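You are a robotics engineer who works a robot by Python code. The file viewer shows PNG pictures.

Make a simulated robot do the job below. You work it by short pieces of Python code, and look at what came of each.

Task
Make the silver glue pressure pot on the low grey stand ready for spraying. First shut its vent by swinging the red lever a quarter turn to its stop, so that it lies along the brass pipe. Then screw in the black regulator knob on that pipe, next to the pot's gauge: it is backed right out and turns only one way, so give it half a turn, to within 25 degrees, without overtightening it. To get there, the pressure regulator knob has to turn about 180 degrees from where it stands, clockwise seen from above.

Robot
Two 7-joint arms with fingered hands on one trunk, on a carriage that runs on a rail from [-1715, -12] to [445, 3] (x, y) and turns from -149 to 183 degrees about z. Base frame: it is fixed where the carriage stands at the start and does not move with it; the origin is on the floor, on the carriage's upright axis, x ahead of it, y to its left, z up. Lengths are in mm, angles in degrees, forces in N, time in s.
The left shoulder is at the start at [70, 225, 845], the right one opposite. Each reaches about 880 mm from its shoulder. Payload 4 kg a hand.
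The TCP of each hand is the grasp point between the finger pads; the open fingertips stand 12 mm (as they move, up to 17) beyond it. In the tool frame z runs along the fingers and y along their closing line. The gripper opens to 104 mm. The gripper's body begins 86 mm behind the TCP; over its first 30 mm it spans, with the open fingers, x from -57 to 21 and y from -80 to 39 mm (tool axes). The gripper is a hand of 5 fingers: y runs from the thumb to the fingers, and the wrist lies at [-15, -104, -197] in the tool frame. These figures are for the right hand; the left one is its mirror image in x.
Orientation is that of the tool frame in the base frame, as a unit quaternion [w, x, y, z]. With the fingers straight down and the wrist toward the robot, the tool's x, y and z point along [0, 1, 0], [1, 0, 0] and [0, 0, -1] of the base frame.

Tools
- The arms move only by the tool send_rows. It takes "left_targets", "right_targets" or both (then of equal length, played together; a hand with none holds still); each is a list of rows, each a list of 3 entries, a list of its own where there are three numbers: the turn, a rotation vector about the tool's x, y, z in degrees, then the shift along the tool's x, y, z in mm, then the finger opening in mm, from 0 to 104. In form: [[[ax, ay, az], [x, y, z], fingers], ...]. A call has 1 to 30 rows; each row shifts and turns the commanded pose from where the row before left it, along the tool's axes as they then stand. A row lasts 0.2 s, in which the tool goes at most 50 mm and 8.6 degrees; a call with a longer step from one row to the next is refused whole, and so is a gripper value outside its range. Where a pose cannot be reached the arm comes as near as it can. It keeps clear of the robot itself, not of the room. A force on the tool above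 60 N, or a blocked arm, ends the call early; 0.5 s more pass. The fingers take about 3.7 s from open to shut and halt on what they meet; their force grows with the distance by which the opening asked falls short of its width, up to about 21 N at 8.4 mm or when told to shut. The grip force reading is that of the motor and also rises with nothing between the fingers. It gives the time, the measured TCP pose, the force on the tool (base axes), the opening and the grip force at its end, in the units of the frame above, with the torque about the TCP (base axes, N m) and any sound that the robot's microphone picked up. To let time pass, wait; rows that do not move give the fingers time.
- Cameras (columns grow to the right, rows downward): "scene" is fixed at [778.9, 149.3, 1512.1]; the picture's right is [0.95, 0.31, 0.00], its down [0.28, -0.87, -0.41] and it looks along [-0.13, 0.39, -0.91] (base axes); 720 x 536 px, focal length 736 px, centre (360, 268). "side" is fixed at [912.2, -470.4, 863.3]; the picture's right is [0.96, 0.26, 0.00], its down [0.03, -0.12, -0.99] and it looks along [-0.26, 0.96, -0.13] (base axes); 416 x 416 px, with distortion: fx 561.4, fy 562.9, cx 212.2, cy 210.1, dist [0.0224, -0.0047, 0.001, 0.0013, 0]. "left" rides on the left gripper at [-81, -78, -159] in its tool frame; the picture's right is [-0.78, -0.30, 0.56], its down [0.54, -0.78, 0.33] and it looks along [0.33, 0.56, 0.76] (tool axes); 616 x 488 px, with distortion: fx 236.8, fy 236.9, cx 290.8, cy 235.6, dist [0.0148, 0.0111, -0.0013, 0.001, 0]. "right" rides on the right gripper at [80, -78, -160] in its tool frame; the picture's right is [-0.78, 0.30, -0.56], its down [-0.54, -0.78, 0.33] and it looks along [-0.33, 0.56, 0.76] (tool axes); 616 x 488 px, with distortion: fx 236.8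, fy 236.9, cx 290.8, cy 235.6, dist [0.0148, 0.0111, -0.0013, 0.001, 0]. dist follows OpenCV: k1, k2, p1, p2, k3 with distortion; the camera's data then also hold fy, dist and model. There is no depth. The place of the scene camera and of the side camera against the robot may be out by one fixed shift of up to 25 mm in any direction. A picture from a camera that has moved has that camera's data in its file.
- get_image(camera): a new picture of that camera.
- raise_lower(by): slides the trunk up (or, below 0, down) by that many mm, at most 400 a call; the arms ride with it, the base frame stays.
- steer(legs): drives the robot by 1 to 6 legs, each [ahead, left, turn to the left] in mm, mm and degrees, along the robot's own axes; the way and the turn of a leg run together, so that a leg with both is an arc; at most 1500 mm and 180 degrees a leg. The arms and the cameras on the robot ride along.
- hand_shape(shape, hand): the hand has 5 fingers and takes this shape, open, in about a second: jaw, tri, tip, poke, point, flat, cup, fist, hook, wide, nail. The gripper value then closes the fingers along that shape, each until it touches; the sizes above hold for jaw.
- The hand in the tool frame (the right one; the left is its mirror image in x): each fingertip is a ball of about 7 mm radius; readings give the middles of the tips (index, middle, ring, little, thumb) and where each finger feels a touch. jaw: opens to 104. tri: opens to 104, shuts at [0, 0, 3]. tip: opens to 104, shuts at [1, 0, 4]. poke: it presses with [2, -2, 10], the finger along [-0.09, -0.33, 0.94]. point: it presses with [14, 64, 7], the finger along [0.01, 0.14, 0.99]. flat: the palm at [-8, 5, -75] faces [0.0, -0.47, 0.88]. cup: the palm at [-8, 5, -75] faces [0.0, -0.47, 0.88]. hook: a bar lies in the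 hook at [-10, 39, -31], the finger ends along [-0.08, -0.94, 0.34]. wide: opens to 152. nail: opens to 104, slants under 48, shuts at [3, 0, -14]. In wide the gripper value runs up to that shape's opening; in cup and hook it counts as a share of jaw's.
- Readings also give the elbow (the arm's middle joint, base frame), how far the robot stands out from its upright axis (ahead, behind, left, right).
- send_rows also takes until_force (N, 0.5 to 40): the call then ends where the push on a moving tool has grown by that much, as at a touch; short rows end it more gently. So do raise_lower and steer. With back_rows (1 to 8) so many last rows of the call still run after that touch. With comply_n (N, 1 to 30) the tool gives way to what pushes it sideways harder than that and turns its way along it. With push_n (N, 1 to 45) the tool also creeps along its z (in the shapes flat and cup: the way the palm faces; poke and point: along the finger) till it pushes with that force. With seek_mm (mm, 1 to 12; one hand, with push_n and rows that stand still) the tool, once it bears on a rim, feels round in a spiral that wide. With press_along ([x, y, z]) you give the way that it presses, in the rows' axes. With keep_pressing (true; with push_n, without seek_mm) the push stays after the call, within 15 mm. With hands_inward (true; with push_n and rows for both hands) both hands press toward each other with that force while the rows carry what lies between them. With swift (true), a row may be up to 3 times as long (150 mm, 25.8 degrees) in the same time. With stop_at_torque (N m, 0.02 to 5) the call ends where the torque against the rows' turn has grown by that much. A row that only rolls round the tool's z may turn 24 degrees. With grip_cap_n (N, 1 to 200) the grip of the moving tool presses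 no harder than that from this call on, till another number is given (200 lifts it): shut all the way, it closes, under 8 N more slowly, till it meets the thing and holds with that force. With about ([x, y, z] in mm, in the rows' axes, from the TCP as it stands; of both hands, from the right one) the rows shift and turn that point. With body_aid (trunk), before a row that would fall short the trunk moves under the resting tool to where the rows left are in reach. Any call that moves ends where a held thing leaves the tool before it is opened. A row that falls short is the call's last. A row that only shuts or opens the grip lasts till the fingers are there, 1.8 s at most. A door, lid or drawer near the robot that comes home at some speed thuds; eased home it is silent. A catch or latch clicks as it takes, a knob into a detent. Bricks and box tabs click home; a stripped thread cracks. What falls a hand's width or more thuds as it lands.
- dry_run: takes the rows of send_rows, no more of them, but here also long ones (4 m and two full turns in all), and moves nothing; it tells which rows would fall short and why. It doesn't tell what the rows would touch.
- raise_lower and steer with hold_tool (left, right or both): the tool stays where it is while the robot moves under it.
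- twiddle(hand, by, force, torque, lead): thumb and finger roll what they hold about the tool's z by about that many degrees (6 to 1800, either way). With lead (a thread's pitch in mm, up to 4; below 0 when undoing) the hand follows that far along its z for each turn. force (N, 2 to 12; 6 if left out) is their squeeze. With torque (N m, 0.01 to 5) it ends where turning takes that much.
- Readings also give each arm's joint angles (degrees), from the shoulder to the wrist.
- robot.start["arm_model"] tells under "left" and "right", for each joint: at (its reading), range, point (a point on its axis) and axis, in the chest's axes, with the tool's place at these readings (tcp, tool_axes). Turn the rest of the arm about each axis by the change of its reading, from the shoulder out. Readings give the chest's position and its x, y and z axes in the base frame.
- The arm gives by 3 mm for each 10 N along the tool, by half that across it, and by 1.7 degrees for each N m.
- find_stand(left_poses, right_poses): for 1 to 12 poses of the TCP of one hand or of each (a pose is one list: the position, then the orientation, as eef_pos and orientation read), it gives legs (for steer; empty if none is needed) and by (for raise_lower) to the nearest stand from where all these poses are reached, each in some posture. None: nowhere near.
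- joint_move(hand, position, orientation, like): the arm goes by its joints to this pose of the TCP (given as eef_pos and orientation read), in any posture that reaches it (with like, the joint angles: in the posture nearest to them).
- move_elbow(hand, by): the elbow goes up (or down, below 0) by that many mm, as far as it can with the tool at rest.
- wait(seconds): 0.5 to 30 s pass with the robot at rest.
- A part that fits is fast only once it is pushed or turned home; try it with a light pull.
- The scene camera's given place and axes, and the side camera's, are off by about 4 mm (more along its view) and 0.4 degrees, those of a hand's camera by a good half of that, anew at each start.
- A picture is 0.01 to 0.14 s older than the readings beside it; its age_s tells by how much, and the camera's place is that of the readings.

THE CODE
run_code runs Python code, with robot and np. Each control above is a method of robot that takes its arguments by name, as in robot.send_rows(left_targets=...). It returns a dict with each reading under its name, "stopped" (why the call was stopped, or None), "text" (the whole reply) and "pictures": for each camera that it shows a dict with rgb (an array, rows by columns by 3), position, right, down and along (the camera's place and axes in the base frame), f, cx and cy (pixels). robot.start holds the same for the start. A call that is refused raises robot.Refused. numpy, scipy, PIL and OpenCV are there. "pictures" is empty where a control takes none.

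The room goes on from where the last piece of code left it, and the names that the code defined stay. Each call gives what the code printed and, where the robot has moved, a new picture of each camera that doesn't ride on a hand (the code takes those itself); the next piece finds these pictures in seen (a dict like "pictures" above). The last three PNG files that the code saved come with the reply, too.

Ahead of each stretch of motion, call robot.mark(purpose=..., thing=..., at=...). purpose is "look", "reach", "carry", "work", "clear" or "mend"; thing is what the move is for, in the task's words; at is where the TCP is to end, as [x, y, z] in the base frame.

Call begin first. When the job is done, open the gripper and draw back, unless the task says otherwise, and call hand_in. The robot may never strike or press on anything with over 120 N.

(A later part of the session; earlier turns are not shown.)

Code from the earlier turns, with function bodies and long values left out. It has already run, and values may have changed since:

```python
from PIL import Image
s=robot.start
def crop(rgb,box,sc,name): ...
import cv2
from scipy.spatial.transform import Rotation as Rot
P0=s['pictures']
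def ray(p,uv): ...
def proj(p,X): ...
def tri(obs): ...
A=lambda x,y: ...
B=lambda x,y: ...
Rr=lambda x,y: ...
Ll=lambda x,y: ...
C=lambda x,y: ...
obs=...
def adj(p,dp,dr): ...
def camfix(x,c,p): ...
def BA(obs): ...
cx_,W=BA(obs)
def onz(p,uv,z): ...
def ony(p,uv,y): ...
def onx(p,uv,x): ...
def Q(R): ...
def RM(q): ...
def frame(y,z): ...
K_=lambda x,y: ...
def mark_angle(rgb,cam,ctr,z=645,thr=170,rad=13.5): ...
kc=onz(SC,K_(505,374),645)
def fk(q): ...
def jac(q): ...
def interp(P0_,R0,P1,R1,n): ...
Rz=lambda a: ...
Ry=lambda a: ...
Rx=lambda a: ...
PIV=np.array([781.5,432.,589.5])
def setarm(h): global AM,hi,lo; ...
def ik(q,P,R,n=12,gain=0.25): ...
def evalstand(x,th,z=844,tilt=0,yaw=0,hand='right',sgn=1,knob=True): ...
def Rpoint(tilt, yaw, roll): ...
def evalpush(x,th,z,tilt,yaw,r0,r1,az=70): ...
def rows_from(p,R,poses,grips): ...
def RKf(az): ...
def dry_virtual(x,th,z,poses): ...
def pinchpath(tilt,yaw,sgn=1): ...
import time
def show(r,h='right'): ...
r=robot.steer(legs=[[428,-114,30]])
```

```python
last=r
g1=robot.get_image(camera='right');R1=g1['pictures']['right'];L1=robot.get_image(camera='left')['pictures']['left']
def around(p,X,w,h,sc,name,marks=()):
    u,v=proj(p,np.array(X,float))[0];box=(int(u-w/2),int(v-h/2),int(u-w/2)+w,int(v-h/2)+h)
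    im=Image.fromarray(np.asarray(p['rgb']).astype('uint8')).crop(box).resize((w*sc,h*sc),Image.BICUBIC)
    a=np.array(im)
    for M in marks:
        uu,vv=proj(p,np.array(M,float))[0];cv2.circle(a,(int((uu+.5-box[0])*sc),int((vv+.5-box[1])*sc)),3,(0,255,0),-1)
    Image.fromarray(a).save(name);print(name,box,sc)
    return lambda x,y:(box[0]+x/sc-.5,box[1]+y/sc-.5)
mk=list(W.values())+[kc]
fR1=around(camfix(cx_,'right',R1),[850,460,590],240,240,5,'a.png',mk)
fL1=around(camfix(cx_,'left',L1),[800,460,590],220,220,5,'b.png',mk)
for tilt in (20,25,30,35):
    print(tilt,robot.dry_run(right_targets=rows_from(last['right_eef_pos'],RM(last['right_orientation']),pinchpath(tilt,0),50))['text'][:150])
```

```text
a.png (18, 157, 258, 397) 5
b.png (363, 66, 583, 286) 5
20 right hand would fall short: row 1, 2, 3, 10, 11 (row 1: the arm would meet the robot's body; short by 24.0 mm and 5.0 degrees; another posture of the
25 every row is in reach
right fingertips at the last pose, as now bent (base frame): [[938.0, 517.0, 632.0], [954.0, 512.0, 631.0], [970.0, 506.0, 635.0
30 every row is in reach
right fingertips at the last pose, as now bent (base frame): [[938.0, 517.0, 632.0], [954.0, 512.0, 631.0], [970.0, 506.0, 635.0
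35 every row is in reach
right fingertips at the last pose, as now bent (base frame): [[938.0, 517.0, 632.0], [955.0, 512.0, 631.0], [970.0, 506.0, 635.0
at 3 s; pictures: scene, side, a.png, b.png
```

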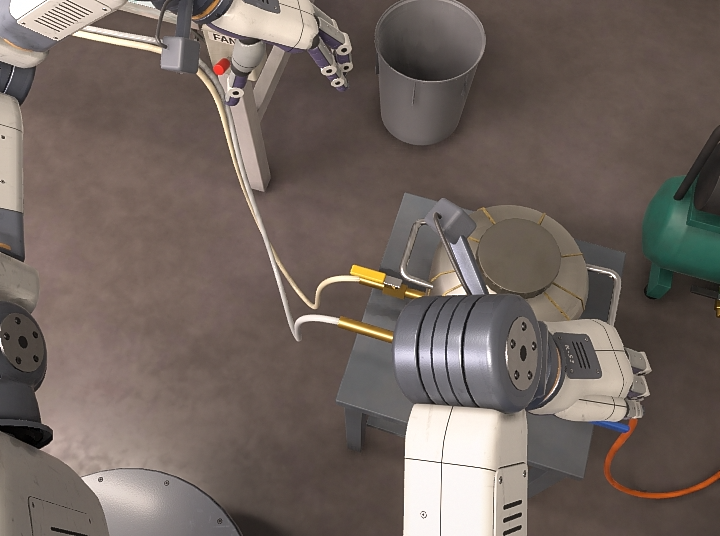

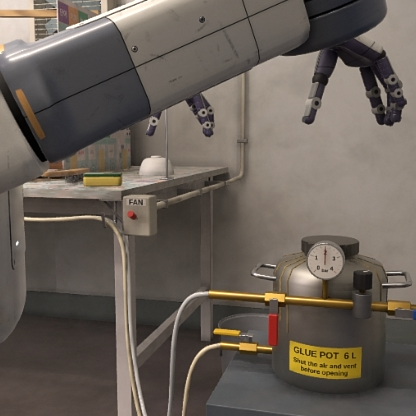

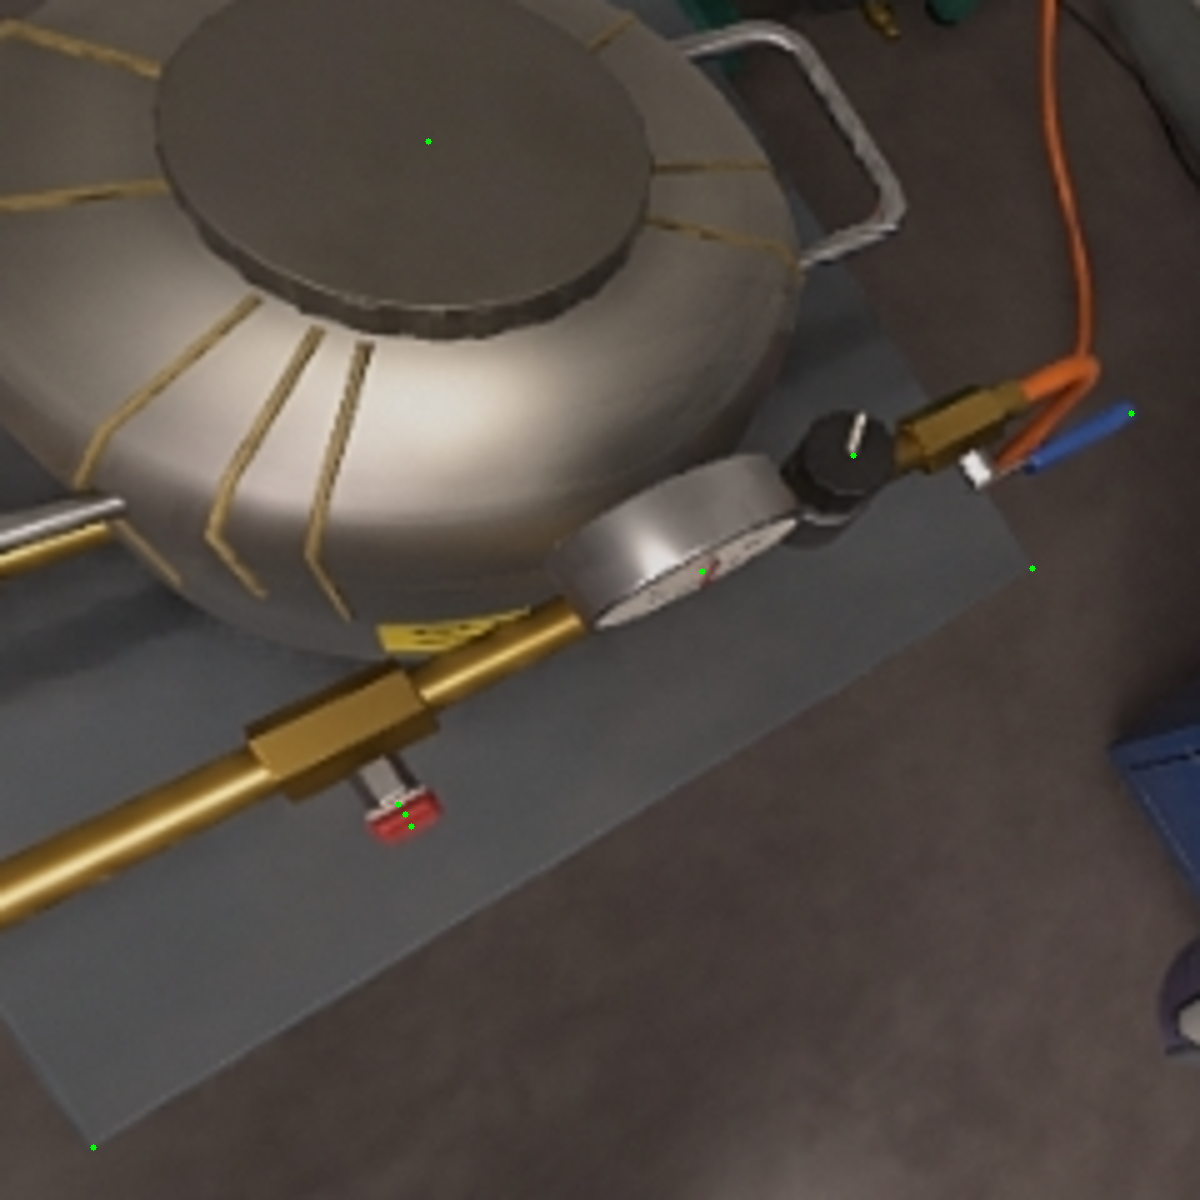

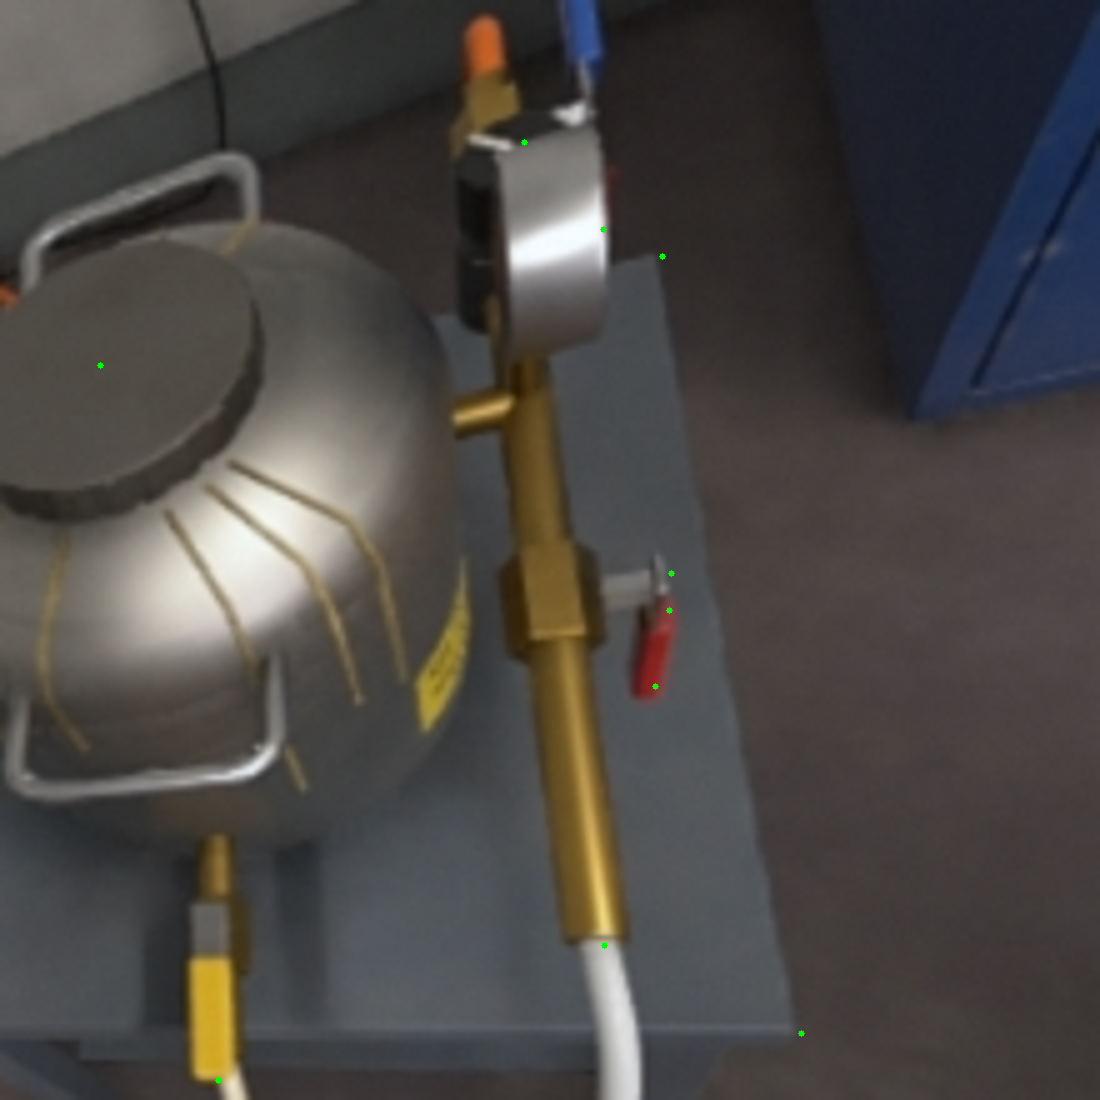

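```python
obs['levtop']+=[('right',R1,fR1(396,803)),('left',L1,fL1(660,572))]
obs['redtop']+=[('right',R1,fR1(404,814)),('left',L1,fL1(660,611))]
obs['redtip']+=[('left',L1,fL1(647,688))]
obs['gauge']+=[('right',R1,fR1(701,571))]
obs['standFL']+=[('right',R1,fR1(96,1144)),('left',L1,fL1(794,1030))]
obs['standFR']+=[('right',R1,fR1(1032,567)),('left',L1,fL1(657,254))]
obs['pipe_left']+=[('left',L1,fL1(597,941))]
obs['bluetip']+=[('right',R1,fR1(1130,413))]
obs['yellowtip']+=[('left',L1,fL1(215,1078))]
obs['knob']=[('scene',P0['scene'],K_(505,374)),('side',P0['side'],B(834,309)),('right',R1,fR1(851,453))]
obs.pop('lid')
cx_,W=BA(obs)
SC=camfix(cx_,'scene',P0['scene']);SD=camfix(cx_,'side',P0['side'])
PIV=np.array([W['levtop'][0],W['levtop'][1],W['pipe_left'][2]+1]);print(PIV)
RG=Rx(-30)@frame([1,0,0],[0,1,0])
def cur(): return np.array(last['right_eef_pos'],float),RM(last['right_orientation'])
def ease(n):
    w=np.minimum(np.minimum(np.arange(1,n+1),np.arange(n,0,-1)),2.5);return np.cumsum(w)/w.sum()
def bez(ctrl,R0,R1_,n):
    from math import comb
    ctrl=np.array(ctrl,float);m=len(ctrl)-1;rv=Rot.from_matrix(R0.T@R1_).as_rotvec()
    return [(sum(comb(m,i)*t**i*(1-t)**(m-i)*ctrl[i] for i in range(m+1)),R0@Rot.from_rotvec(rv*t).as_matrix()) for t in ease(n)]
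G=PIV+[0,-2,-48];pre=G-55*RG[:,2]
p,R=cur();path=bez([p,[810,340,680],pre],R,RG,13)
rows=rows_from(p,R,path,np.linspace(98,46,13))
print(max(np.linalg.norm(x[0]) for x in rows),max(np.linalg.norm(x[1]) for x in rows))
d=robot.dry_run(right_targets=rows);print(d['text'])
if 'every row' in d['text']:
    robot.mark(purpose="reach",thing="red vent lever",at=G.round().tolist())
    last=robot.send_rows(right_targets=rows);show(last)
    R2=robot.get_image(camera='right')['pictures']['right'];L2=robot.get_image(camera='left')['pictures']['left']
    mk=list(W.values())+[PIV]
    p,R=cur();tips=[p+R@np.array(t) for t in last['right_fingertips']]
    fR2=around(camfix(cx_,'right',R2),G+[0,0,25],240,240,5,'a.png',mk+tips)
    fL2=around(camfix(cx_,'left',L2),G,180,180,5,'b.png',mk+tips)
```

```text
cost 10.437280433107162 shift [13.  -3.1  0.2]
[[ 1.25 -0.12 -0.34 -0.14  0.01 -0.15]
 [-0.79  0.38 -0.23 -0.12  0.01  0.03]
 [-0.09  0.58 -0.84 -0.02 -0.09  0.07]
 [-0.28  0.35  0.21 -0.01 -0.05 -0.11]]
redtip [781.  432.8 513.3] [1.7 1.4 2.5]
redtop [781.6 432.8 569.8] [1.5 1.3 2.1]
levtop [781.8 434.2 594.6] [1.5 1.3 2. ]
gauge [864.  446.3 661.4] [1.7 1.4 2.1]
standFL [675.5 396.3 415.1] [1.5 1.4 2.5]
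standFR [1051.4  399.8  417.5] [2.6 1.7 3.2]
pipe_left [663.1 459.9 587.4] [1.4 1.2 2.2]
bluetip [1053.5  434.1  591.8] [2.5 1.6 2.8]
yellowtip [638.1 585.3 474.1] [1.5 1.4 2.8]
knob [923.8 461.4 644.3] [1.9 1.5 2.3]
[781.79327705 434.21682998 588.39427569]
5.83551211548738 36.888178011390046
every row is in reach
right fingertips at the last pose, as now bent (base frame): [[839.0, 391.0, 572.0], [840.0, 383.0, 557.0], [840.0, 371.0, 544.0], [838.0, 347.0, 540.0], [722.0, 387.0, 567.0]]
t 5.9 stopped None
  right_eef_pos [782.0, 385.2, 568.4]
  right_orientation [-0.356, 0.613, 0.612, 0.352]
  right_wrist_force [-0.4, 0.0, 0.2]
  right_ft_torque [-0.01, 0.01, 0.0]
  right_grip_width 44.6
  right_grip_force 0.1
  right_shape jaw
  right_fingertips [[5.8, 29.8, 3.7], [-11.6, 30.4, 4.1], [-27.2, 30.6, -0.4], [-43.7, 31.7, -12.4], [0.5, -30.0, 2.8]]
  right_joint angles [98.1, -9.8, -133.1, 108.8, -164.1, 79.9, 25.6]
  right_elbow [857.0, 73.6, 880.6]
  right joints allow a turn about the tool's z of [340.0, -10.0]
  robot x, y, heading [439.2, 4.5, 29.7]
  chest position [435.9, 3.5, 846.9]
a.png (123, 158, 363, 398) 5
b.png (403, 105, 583, 285) 5
at 6 s; pictures: scene, side, a.png, b.png
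```

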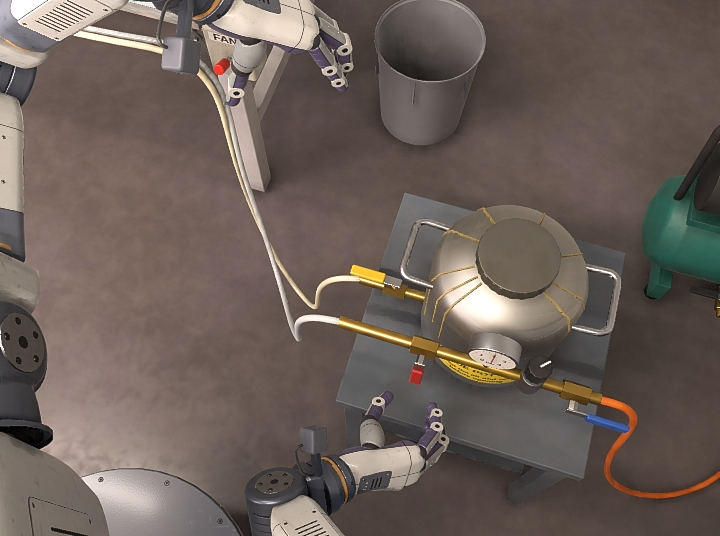

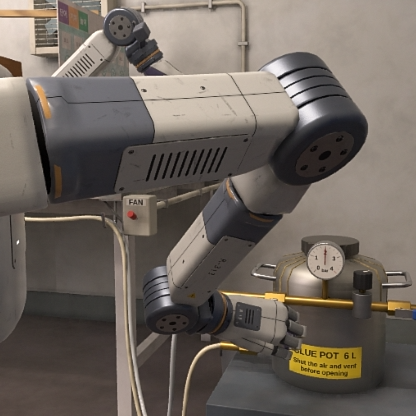

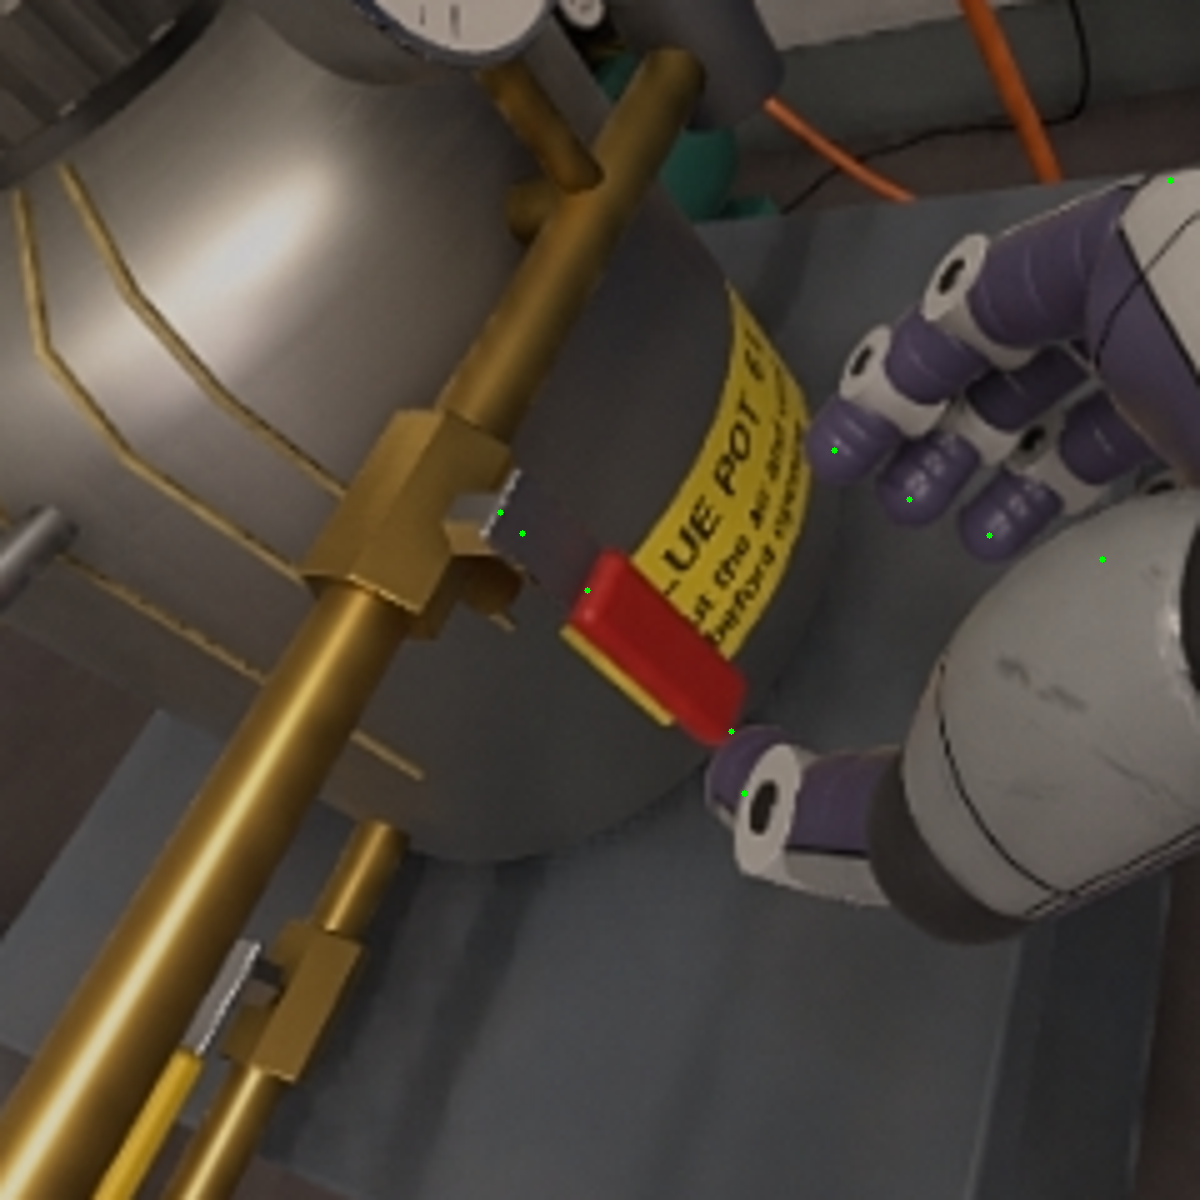

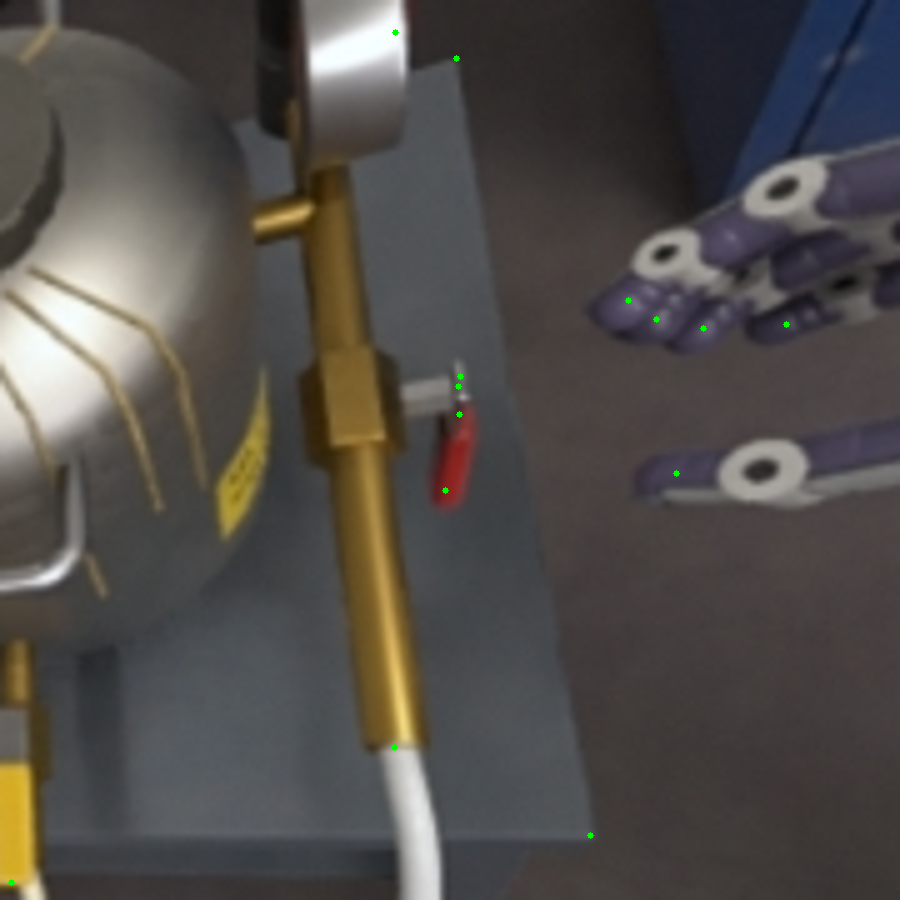

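```python
cmd=path[-1]
G=PIV+[-.2,-1.5,-50]
path=bez([cmd[0],G],cmd[1],RG,5)
rows=rows_from(*cmd,path,[44,40,37,34,30])+[[[0,0,0],[0,0,0],0]]
d=robot.dry_run(right_targets=rows);print(d['text'])
if 'every row' in d['text']:
    last=robot.send_rows(right_targets=rows,grip_cap_n=14);show(last);cmd=path[-1]
    def look(X,w=200,wl=160):
        global Rn,Ln,fRn,fLn
        Rn=robot.get_image(camera='right')['pictures']['right'];Ln=robot.get_image(camera='left')['pictures']['left']
        fRn=around(camfix(cx_,'right',Rn),X,w,w,1000//w,'a.png')
        fLn=around(camfix(cx_,'left',Ln),X,wl,wl,900//wl,'b.png')
    look(G+[0,0,20])
```

```text
every row is in reach
right fingertips at the last pose, as now bent (base frame): [[810.0, 440.0, 542.0], [811.0, 431.0, 527.0], [812.0, 420.0, 515.0], [813.0, 401.0, 508.0], [751.0, 436.0, 537.0]]
t 8.9 stopped None
  right_eef_pos [780.2, 433.9, 537.4]
  right_orientation [-0.355, 0.612, 0.612, 0.352]
  right_wrist_force [-1.0, -0.2, -0.2]
  right_ft_torque [0.0, -0.02, 0.07]
  right_grip_width 10.0
  right_grip_force 13.9
  right_shape jaw
  right_fingertips [[5.6, 11.6, 3.9], [-10.7, 11.8, 4.3], [-27.2, 6.9, -0.4], [-42.8, 9.1, -12.2], [-0.5, -14.3, 2.5]]
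  right_touch [[5.1, 7.1, 1.3], [-10.9, 6.3, 4.0], None, None, [0.0, -9.1, 3.2]]
  right_joint angles [92.8, -14.8, -133.5, 95.9, -163.7, 74.6, 23.0]
  right_elbow [839.5, 95.6, 847.8]
  right joints allow a turn about the tool's z of [320.0, 0.0]
  robot x, y, heading [439.2, 4.5, 29.7]
  chest position [435.8, 3.6, 846.9]
a.png (178, 165, 378, 365) 5
b.png (413, 110, 573, 270) 5
at 9 s; pictures: scene, side, a.png, b.png
```

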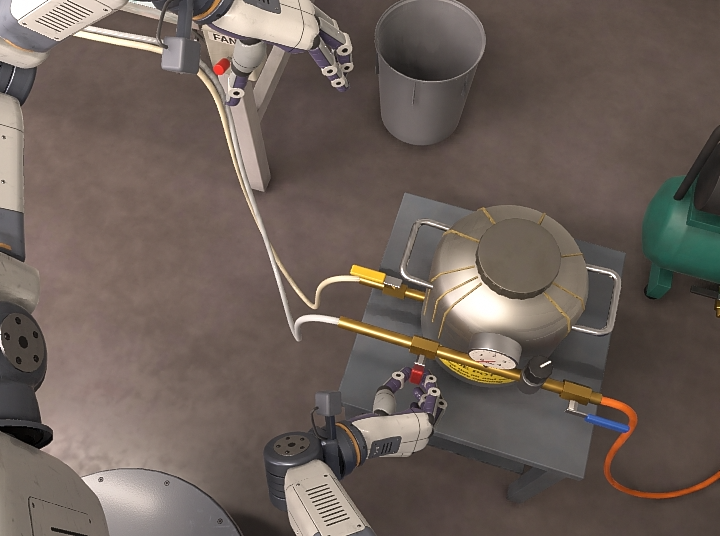

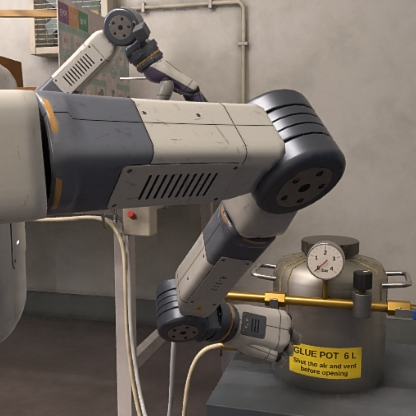

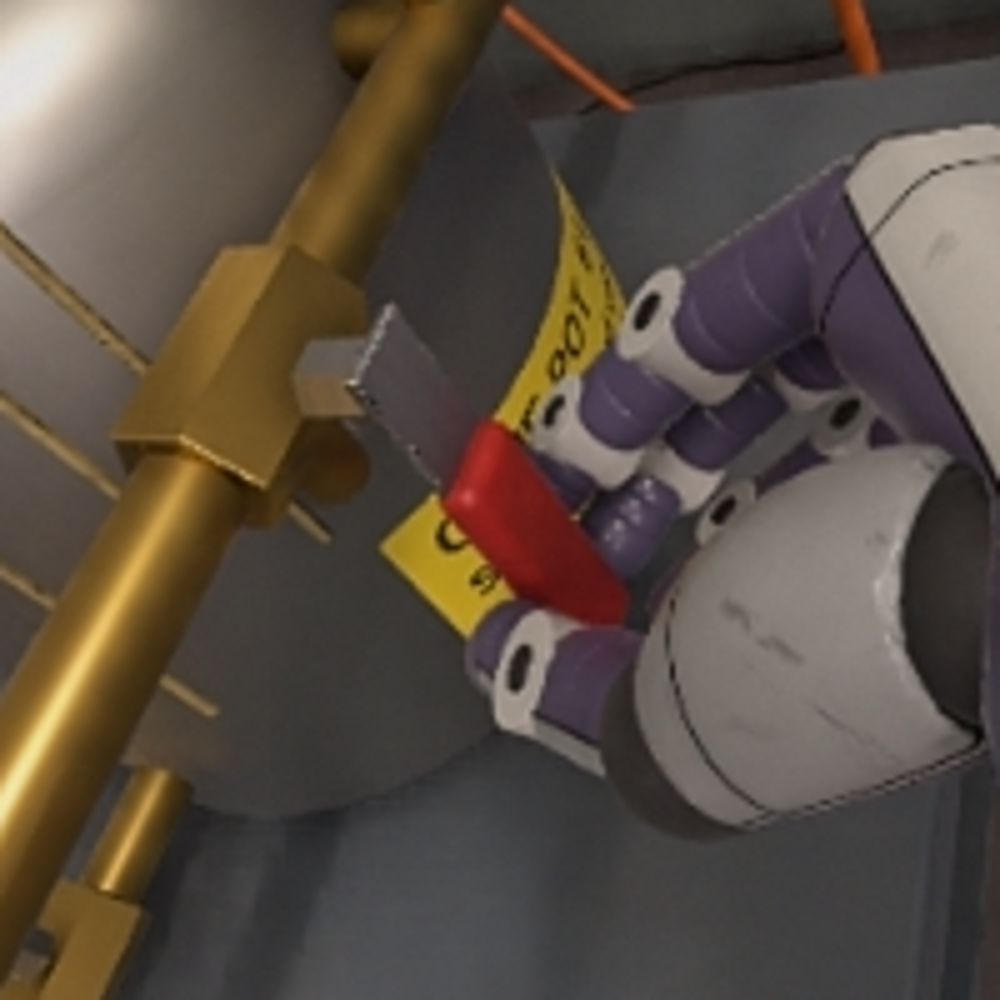

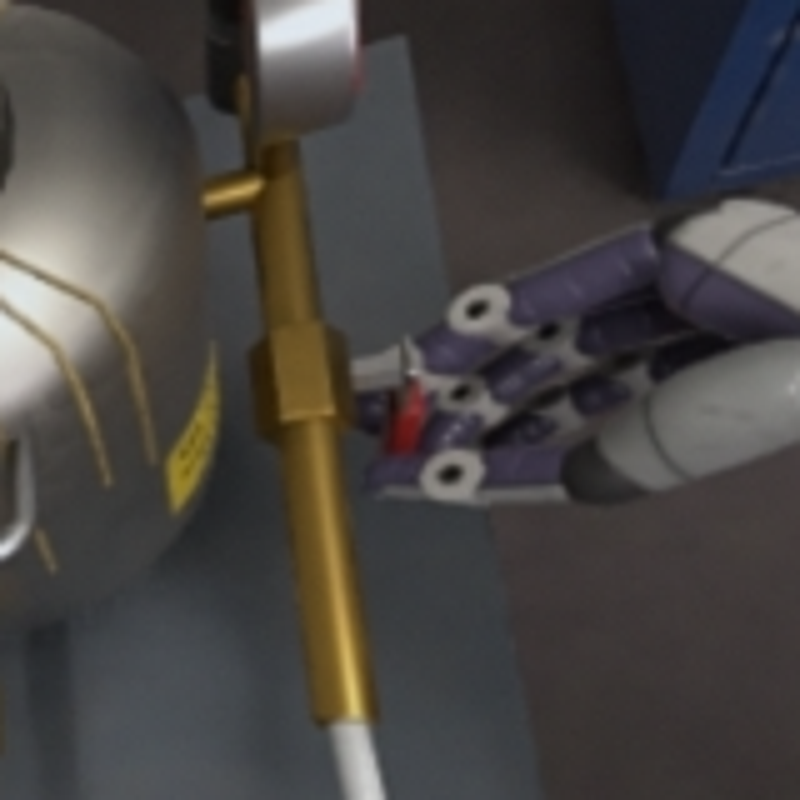

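```python
def lev(a): return (PIV+Ry(a)@(G-PIV),Ry(a)@RG)
robot.mark(purpose="work",thing="red vent lever",at=lev(90)[0].round().tolist())
path=[lev(a) for a in (3,7,12,18)]
last=robot.send_rows(right_targets=rows_from(*cmd,path,0),until_force=12);show(last)
if not last['stopped']: cmd=path[-1]
look(G+[-10,0,20])
```

```text
t 10.4 stopped None
  right_eef_pos [767.8, 433.2, 541.0]
  right_orientation [-0.444, 0.661, 0.549, 0.254]
  right_wrist_force [2.5, 1.8, -3.6]
  right_ft_torque [-0.04, -0.05, 0.06]
  right_grip_width 11.0
  right_grip_force 14.2
  right_shape jaw
  right_fingertips [[6.8, 11.4, 3.9], [-11.1, 13.9, 3.9], [-27.2, 6.9, -0.4], [-42.8, 9.1, -12.2], [0.0, -12.7, 1.8]]
  right_touch [[4.6, 7.3, 1.0], [-11.0, 9.7, 4.4], None, None, [-0.2, -7.6, 1.5]]
  right_joint angles [85.0, -3.3, -119.1, 98.5, -162.3, 66.3, 15.2]
  right_elbow [882.3, 45.9, 804.6]
  right joints allow a turn about the tool's z of [330.0, -10.0]
  robot x, y, heading [439.1, 4.5, 29.7]
  chest position [438.1, 2.6, 845.0]
a.png (177, 167, 377, 367) 5
b.png (414, 116, 574, 276) 5
at 10 s; pictures: scene, side, a.png, b.png
```

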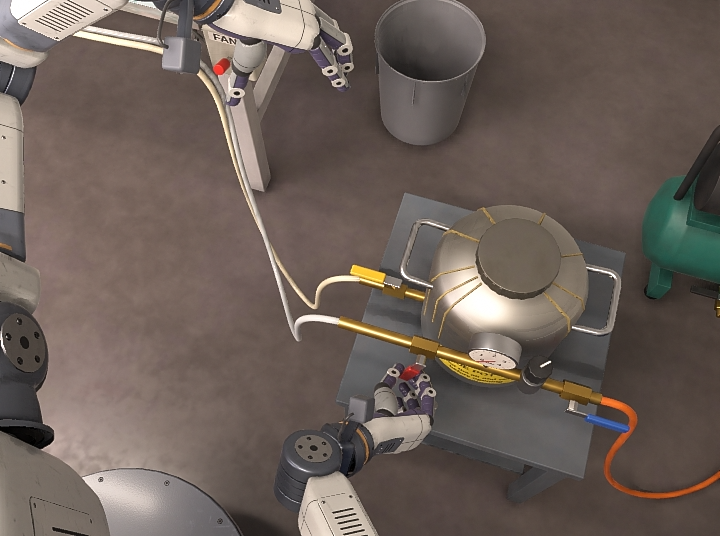

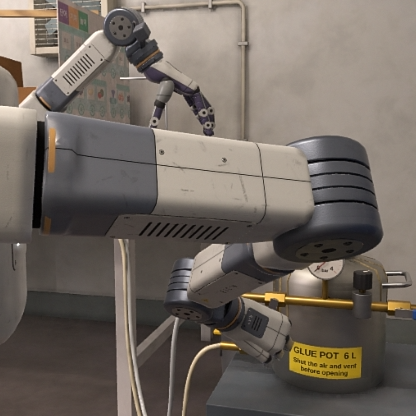

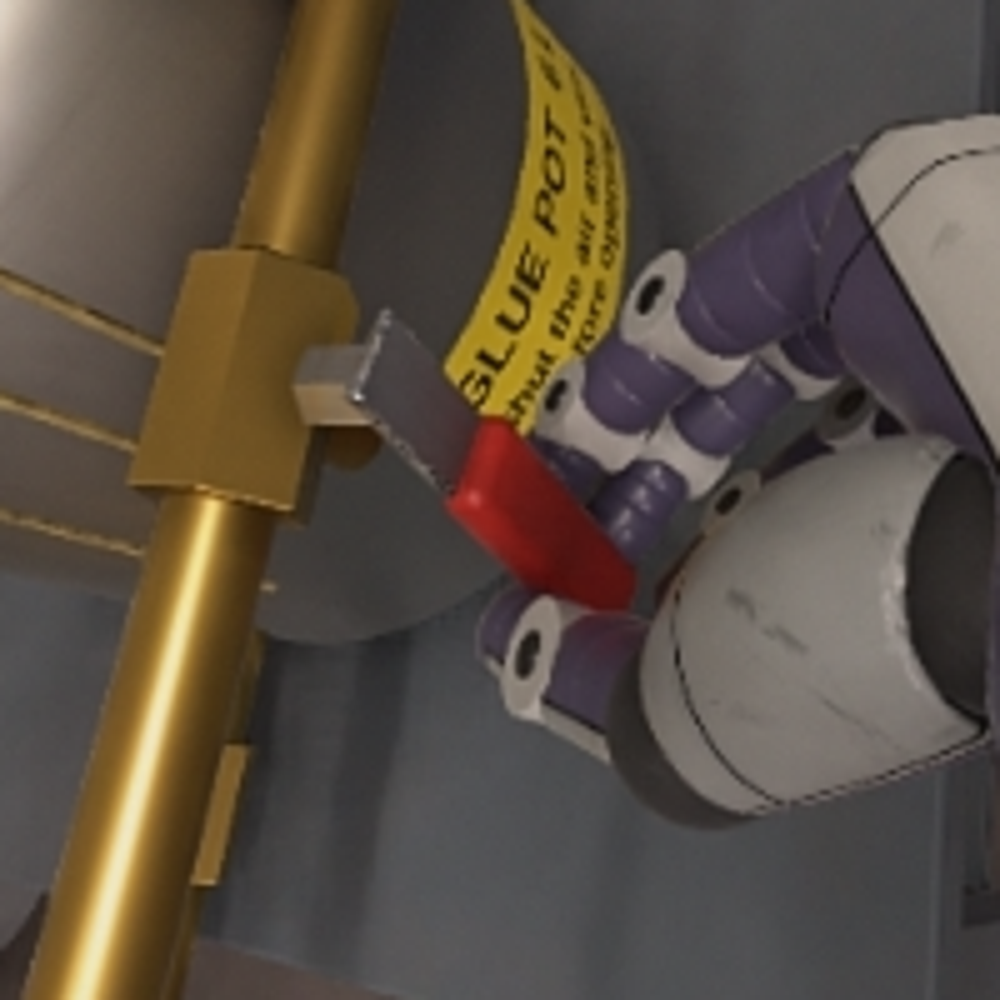

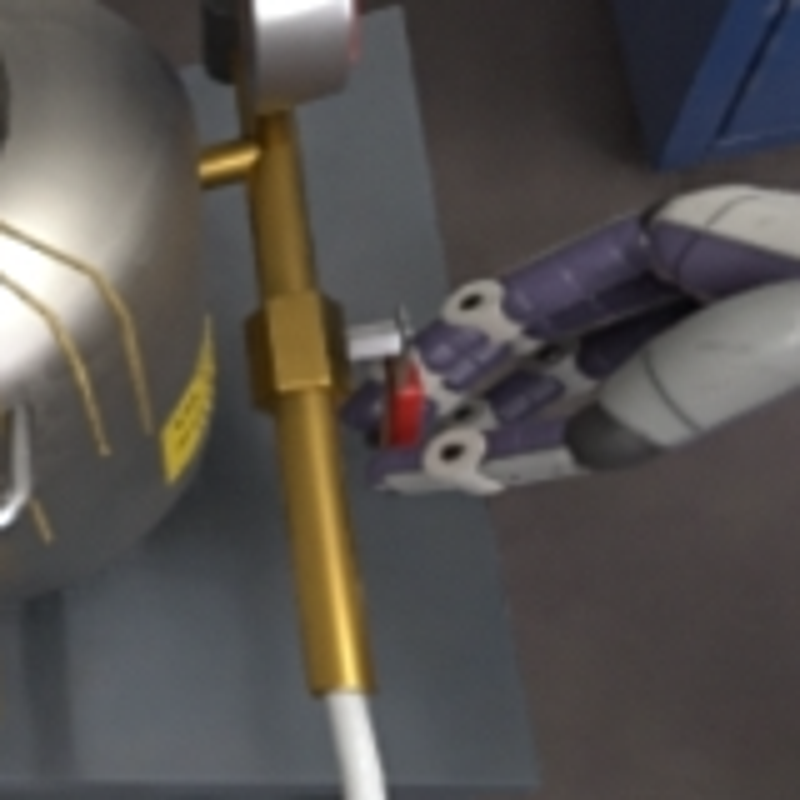

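```python
path=[lev(a) for a in (23,30,37,44,51,58,65,72,78,83,86,88,90,91.5,93)]
rows=rows_from(*cmd,path,0)
d=robot.dry_run(right_targets=rows);print(d['text'])
if 'every row' in d['text']:
    last=robot.send_rows(right_targets=rows,until_force=9);show(last)
    if not last['stopped']: cmd=path[-1]
    p,R=cur();print('angle pos',np.degrees(np.arctan2(PIV[0]-p[0],PIV[2]-p[2])),'rot',np.degrees(Rot.from_matrix(R@RG.T).as_rotvec()))
    look(PIV+[-35,0,0])
```

```text
every row is in reach
right fingertips at the last pose, as now bent (base frame): [[735.0, 440.0, 580.0], [719.0, 431.0, 578.0], [708.0, 420.0, 586.0], [700.0, 401.0, 585.0], [731.0, 435.0, 605.0]]
t 14.0 stopped None
  right_eef_pos [728.6, 433.1, 591.8]
  right_orientation [0.688, -0.676, -0.168, 0.202]
  right_wrist_force [-4.9, -0.3, -6.0]
  right_ft_torque [0.02, -0.15, 0.03]
  right_grip_width 10.8
  right_grip_force 14.2
  right_shape jaw
  right_fingertips [[6.8, 11.4, 3.9], [-12.4, 14.0, 3.8], [-27.2, 6.9, -0.4], [-42.8, 9.1, -12.2], [1.2, -13.5, 1.3]]
  right_touch [[4.8, 8.2, -0.6], [-11.7, 9.1, 3.9], None, None, [1.3, -6.7, 1.8]]
  right_joint angles [76.1, 12.7, -99.7, 92.0, -84.7, 25.0, -20.8]
  right_elbow [918.1, -42.6, 759.0]
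  right joints allow a turn about the tool's z of [270.0, -10.0]
  robot x, y, heading [439.2, 4.5, 29.7]
  chest position [436.6, 4.3, 844.7]
angle pos 93.66338867342718 rot [-0.10079186 92.91358289  0.45870002]
a.png (176, 165, 376, 365) 5
b.png (417, 121, 577, 281) 5
at 14 s; pictures: scene, side, a.png, b.png
```

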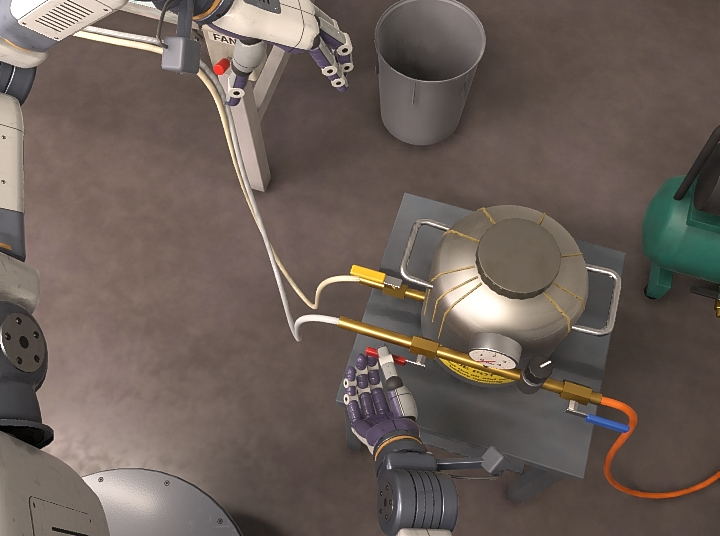

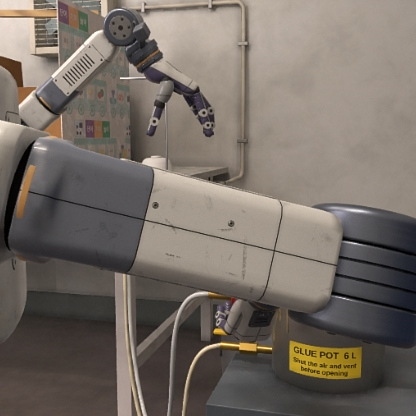

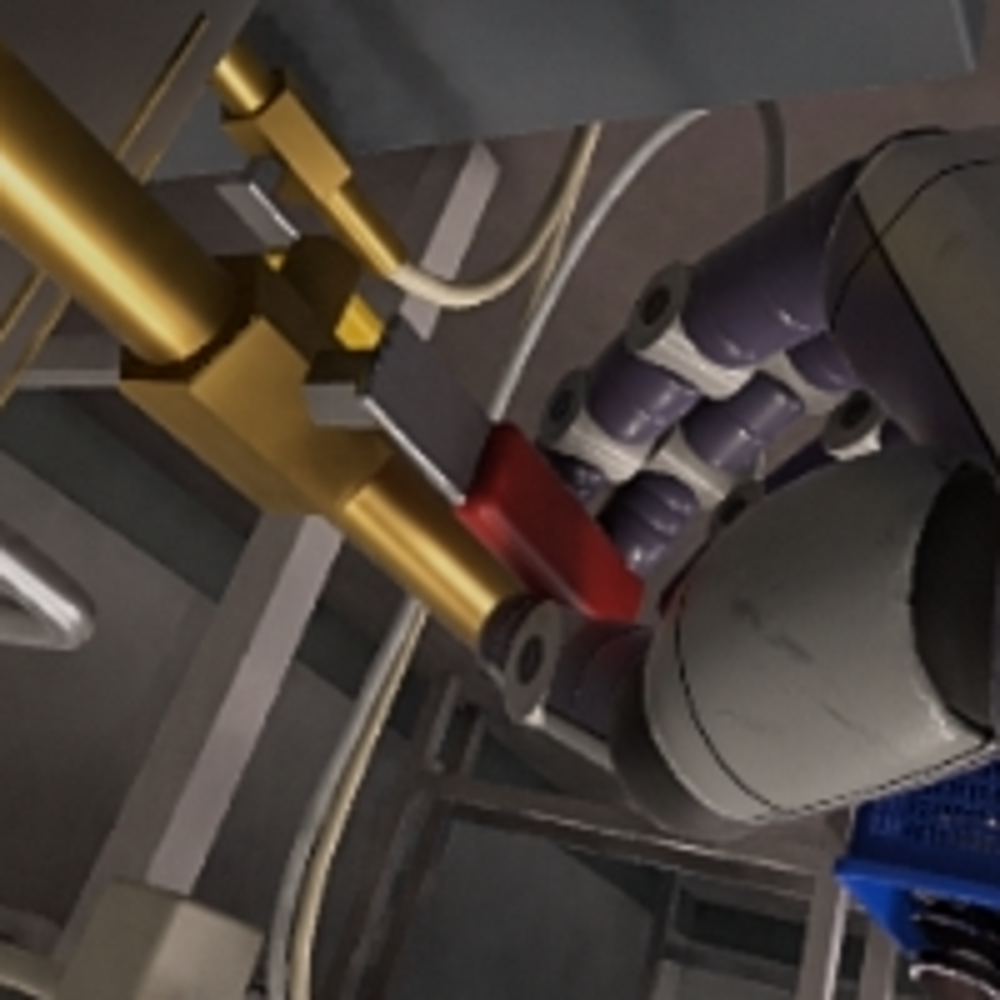

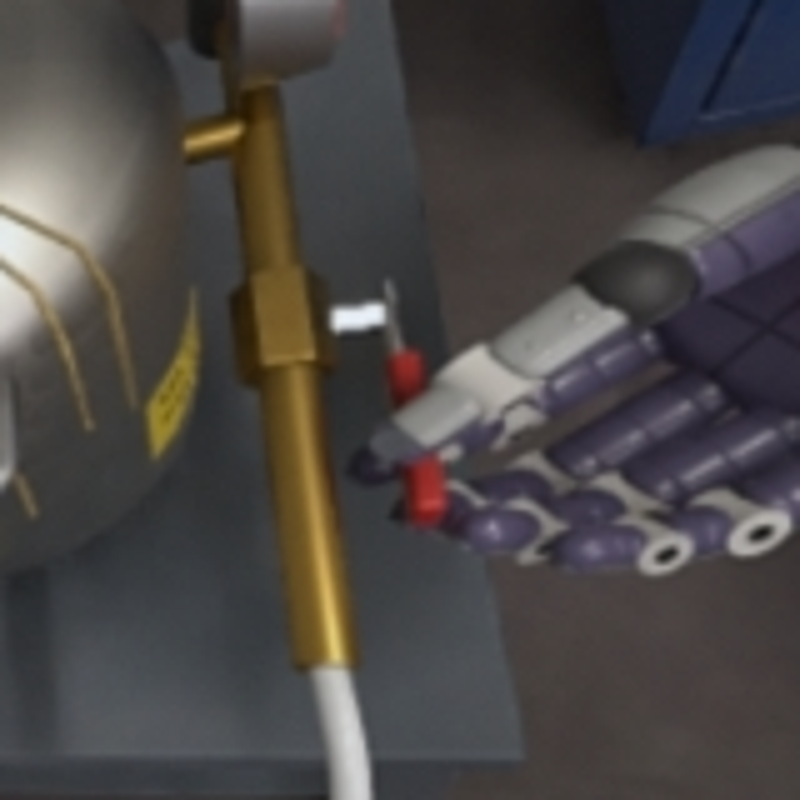

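```python
def levangle(p,uv):
    X=ony(p,uv,PIV[1]);return X,np.degrees(np.arctan2(PIV[0]-X[0],PIV[2]-X[2]))
Rprev=Rn;Lprev=Ln
path=[lev(a) for a in (94,95,96,97)]
last=robot.send_rows(right_targets=rows_from(*cmd,path,0),until_force=5);show(last)
if not last['stopped']: cmd=path[-1]
p,R=cur();print('angle pos',np.degrees(np.arctan2(PIV[0]-p[0],PIV[2]-p[2])),'rot',np.degrees(Rot.from_matrix(R@RG.T).as_rotvec()))
look(PIV+[-35,0,0])
def rect_y(p,y,name):
    xs=np.arange(690,810,.125);zs=np.arange(620,560,-.125);X,Z=np.meshgrid(xs,zs)
    uv=proj(p,np.c_[X.ravel(),np.full(X.size,y),Z.ravel()]).astype(np.float32)
    im=cv2.remap(np.asarray(p['rgb']),uv[:,0].reshape(X.shape),uv[:,1].reshape(X.shape),cv2.INTER_CUBIC)
    for z in (PIV[2]-8,PIV[2]+8): im[int((620-z)*8),::4]=(0,255,0)
    return im
Image.fromarray(np.vstack([rect_y(camfix(cx_,'right',x),PIV[1]-2,'') for x in (Rprev,Rn)])).save('c.png')
```

```text
t 15.5 stopped None
  right_eef_pos [729.0, 433.5, 591.9]
  right_orientation [0.692, -0.671, -0.143, 0.225]
  right_wrist_force [-3.8, 1.5, -8.5]
  right_ft_torque [0.02, -0.19, 0.06]
  right_grip_width 9.6
  right_grip_force 13.5
  right_shape jaw
  right_fingertips [[4.7, 12.7, 4.9], [-9.1, 16.6, 5.0], [-27.2, 6.9, -0.4], [-42.8, 9.1, -12.2], [0.7, -10.3, 2.0]]
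  right_touch [[4.2, 9.9, 1.8], [-10.5, 11.3, 4.8], None, None, [1.3, -5.4, 1.6]]
  right_joint angles [73.4, 13.4, -96.7, 90.9, -79.4, 26.8, -25.5]
  right_elbow [917.3, -47.8, 748.2]
  right joints allow a turn about the tool's z of [270.0, -10.0]
  robot x, y, heading [439.2, 4.5, 29.7]
  chest position [436.7, 4.6, 844.7]
angle pos 93.79913420040924 rot [-0.23490189 96.86169541  0.11337915]
a.png (177, 166, 377, 366) 5
b.png (416, 120, 576, 280) 5
at 15 s; pictures: scene, side, a.png, b.png, c.png
```

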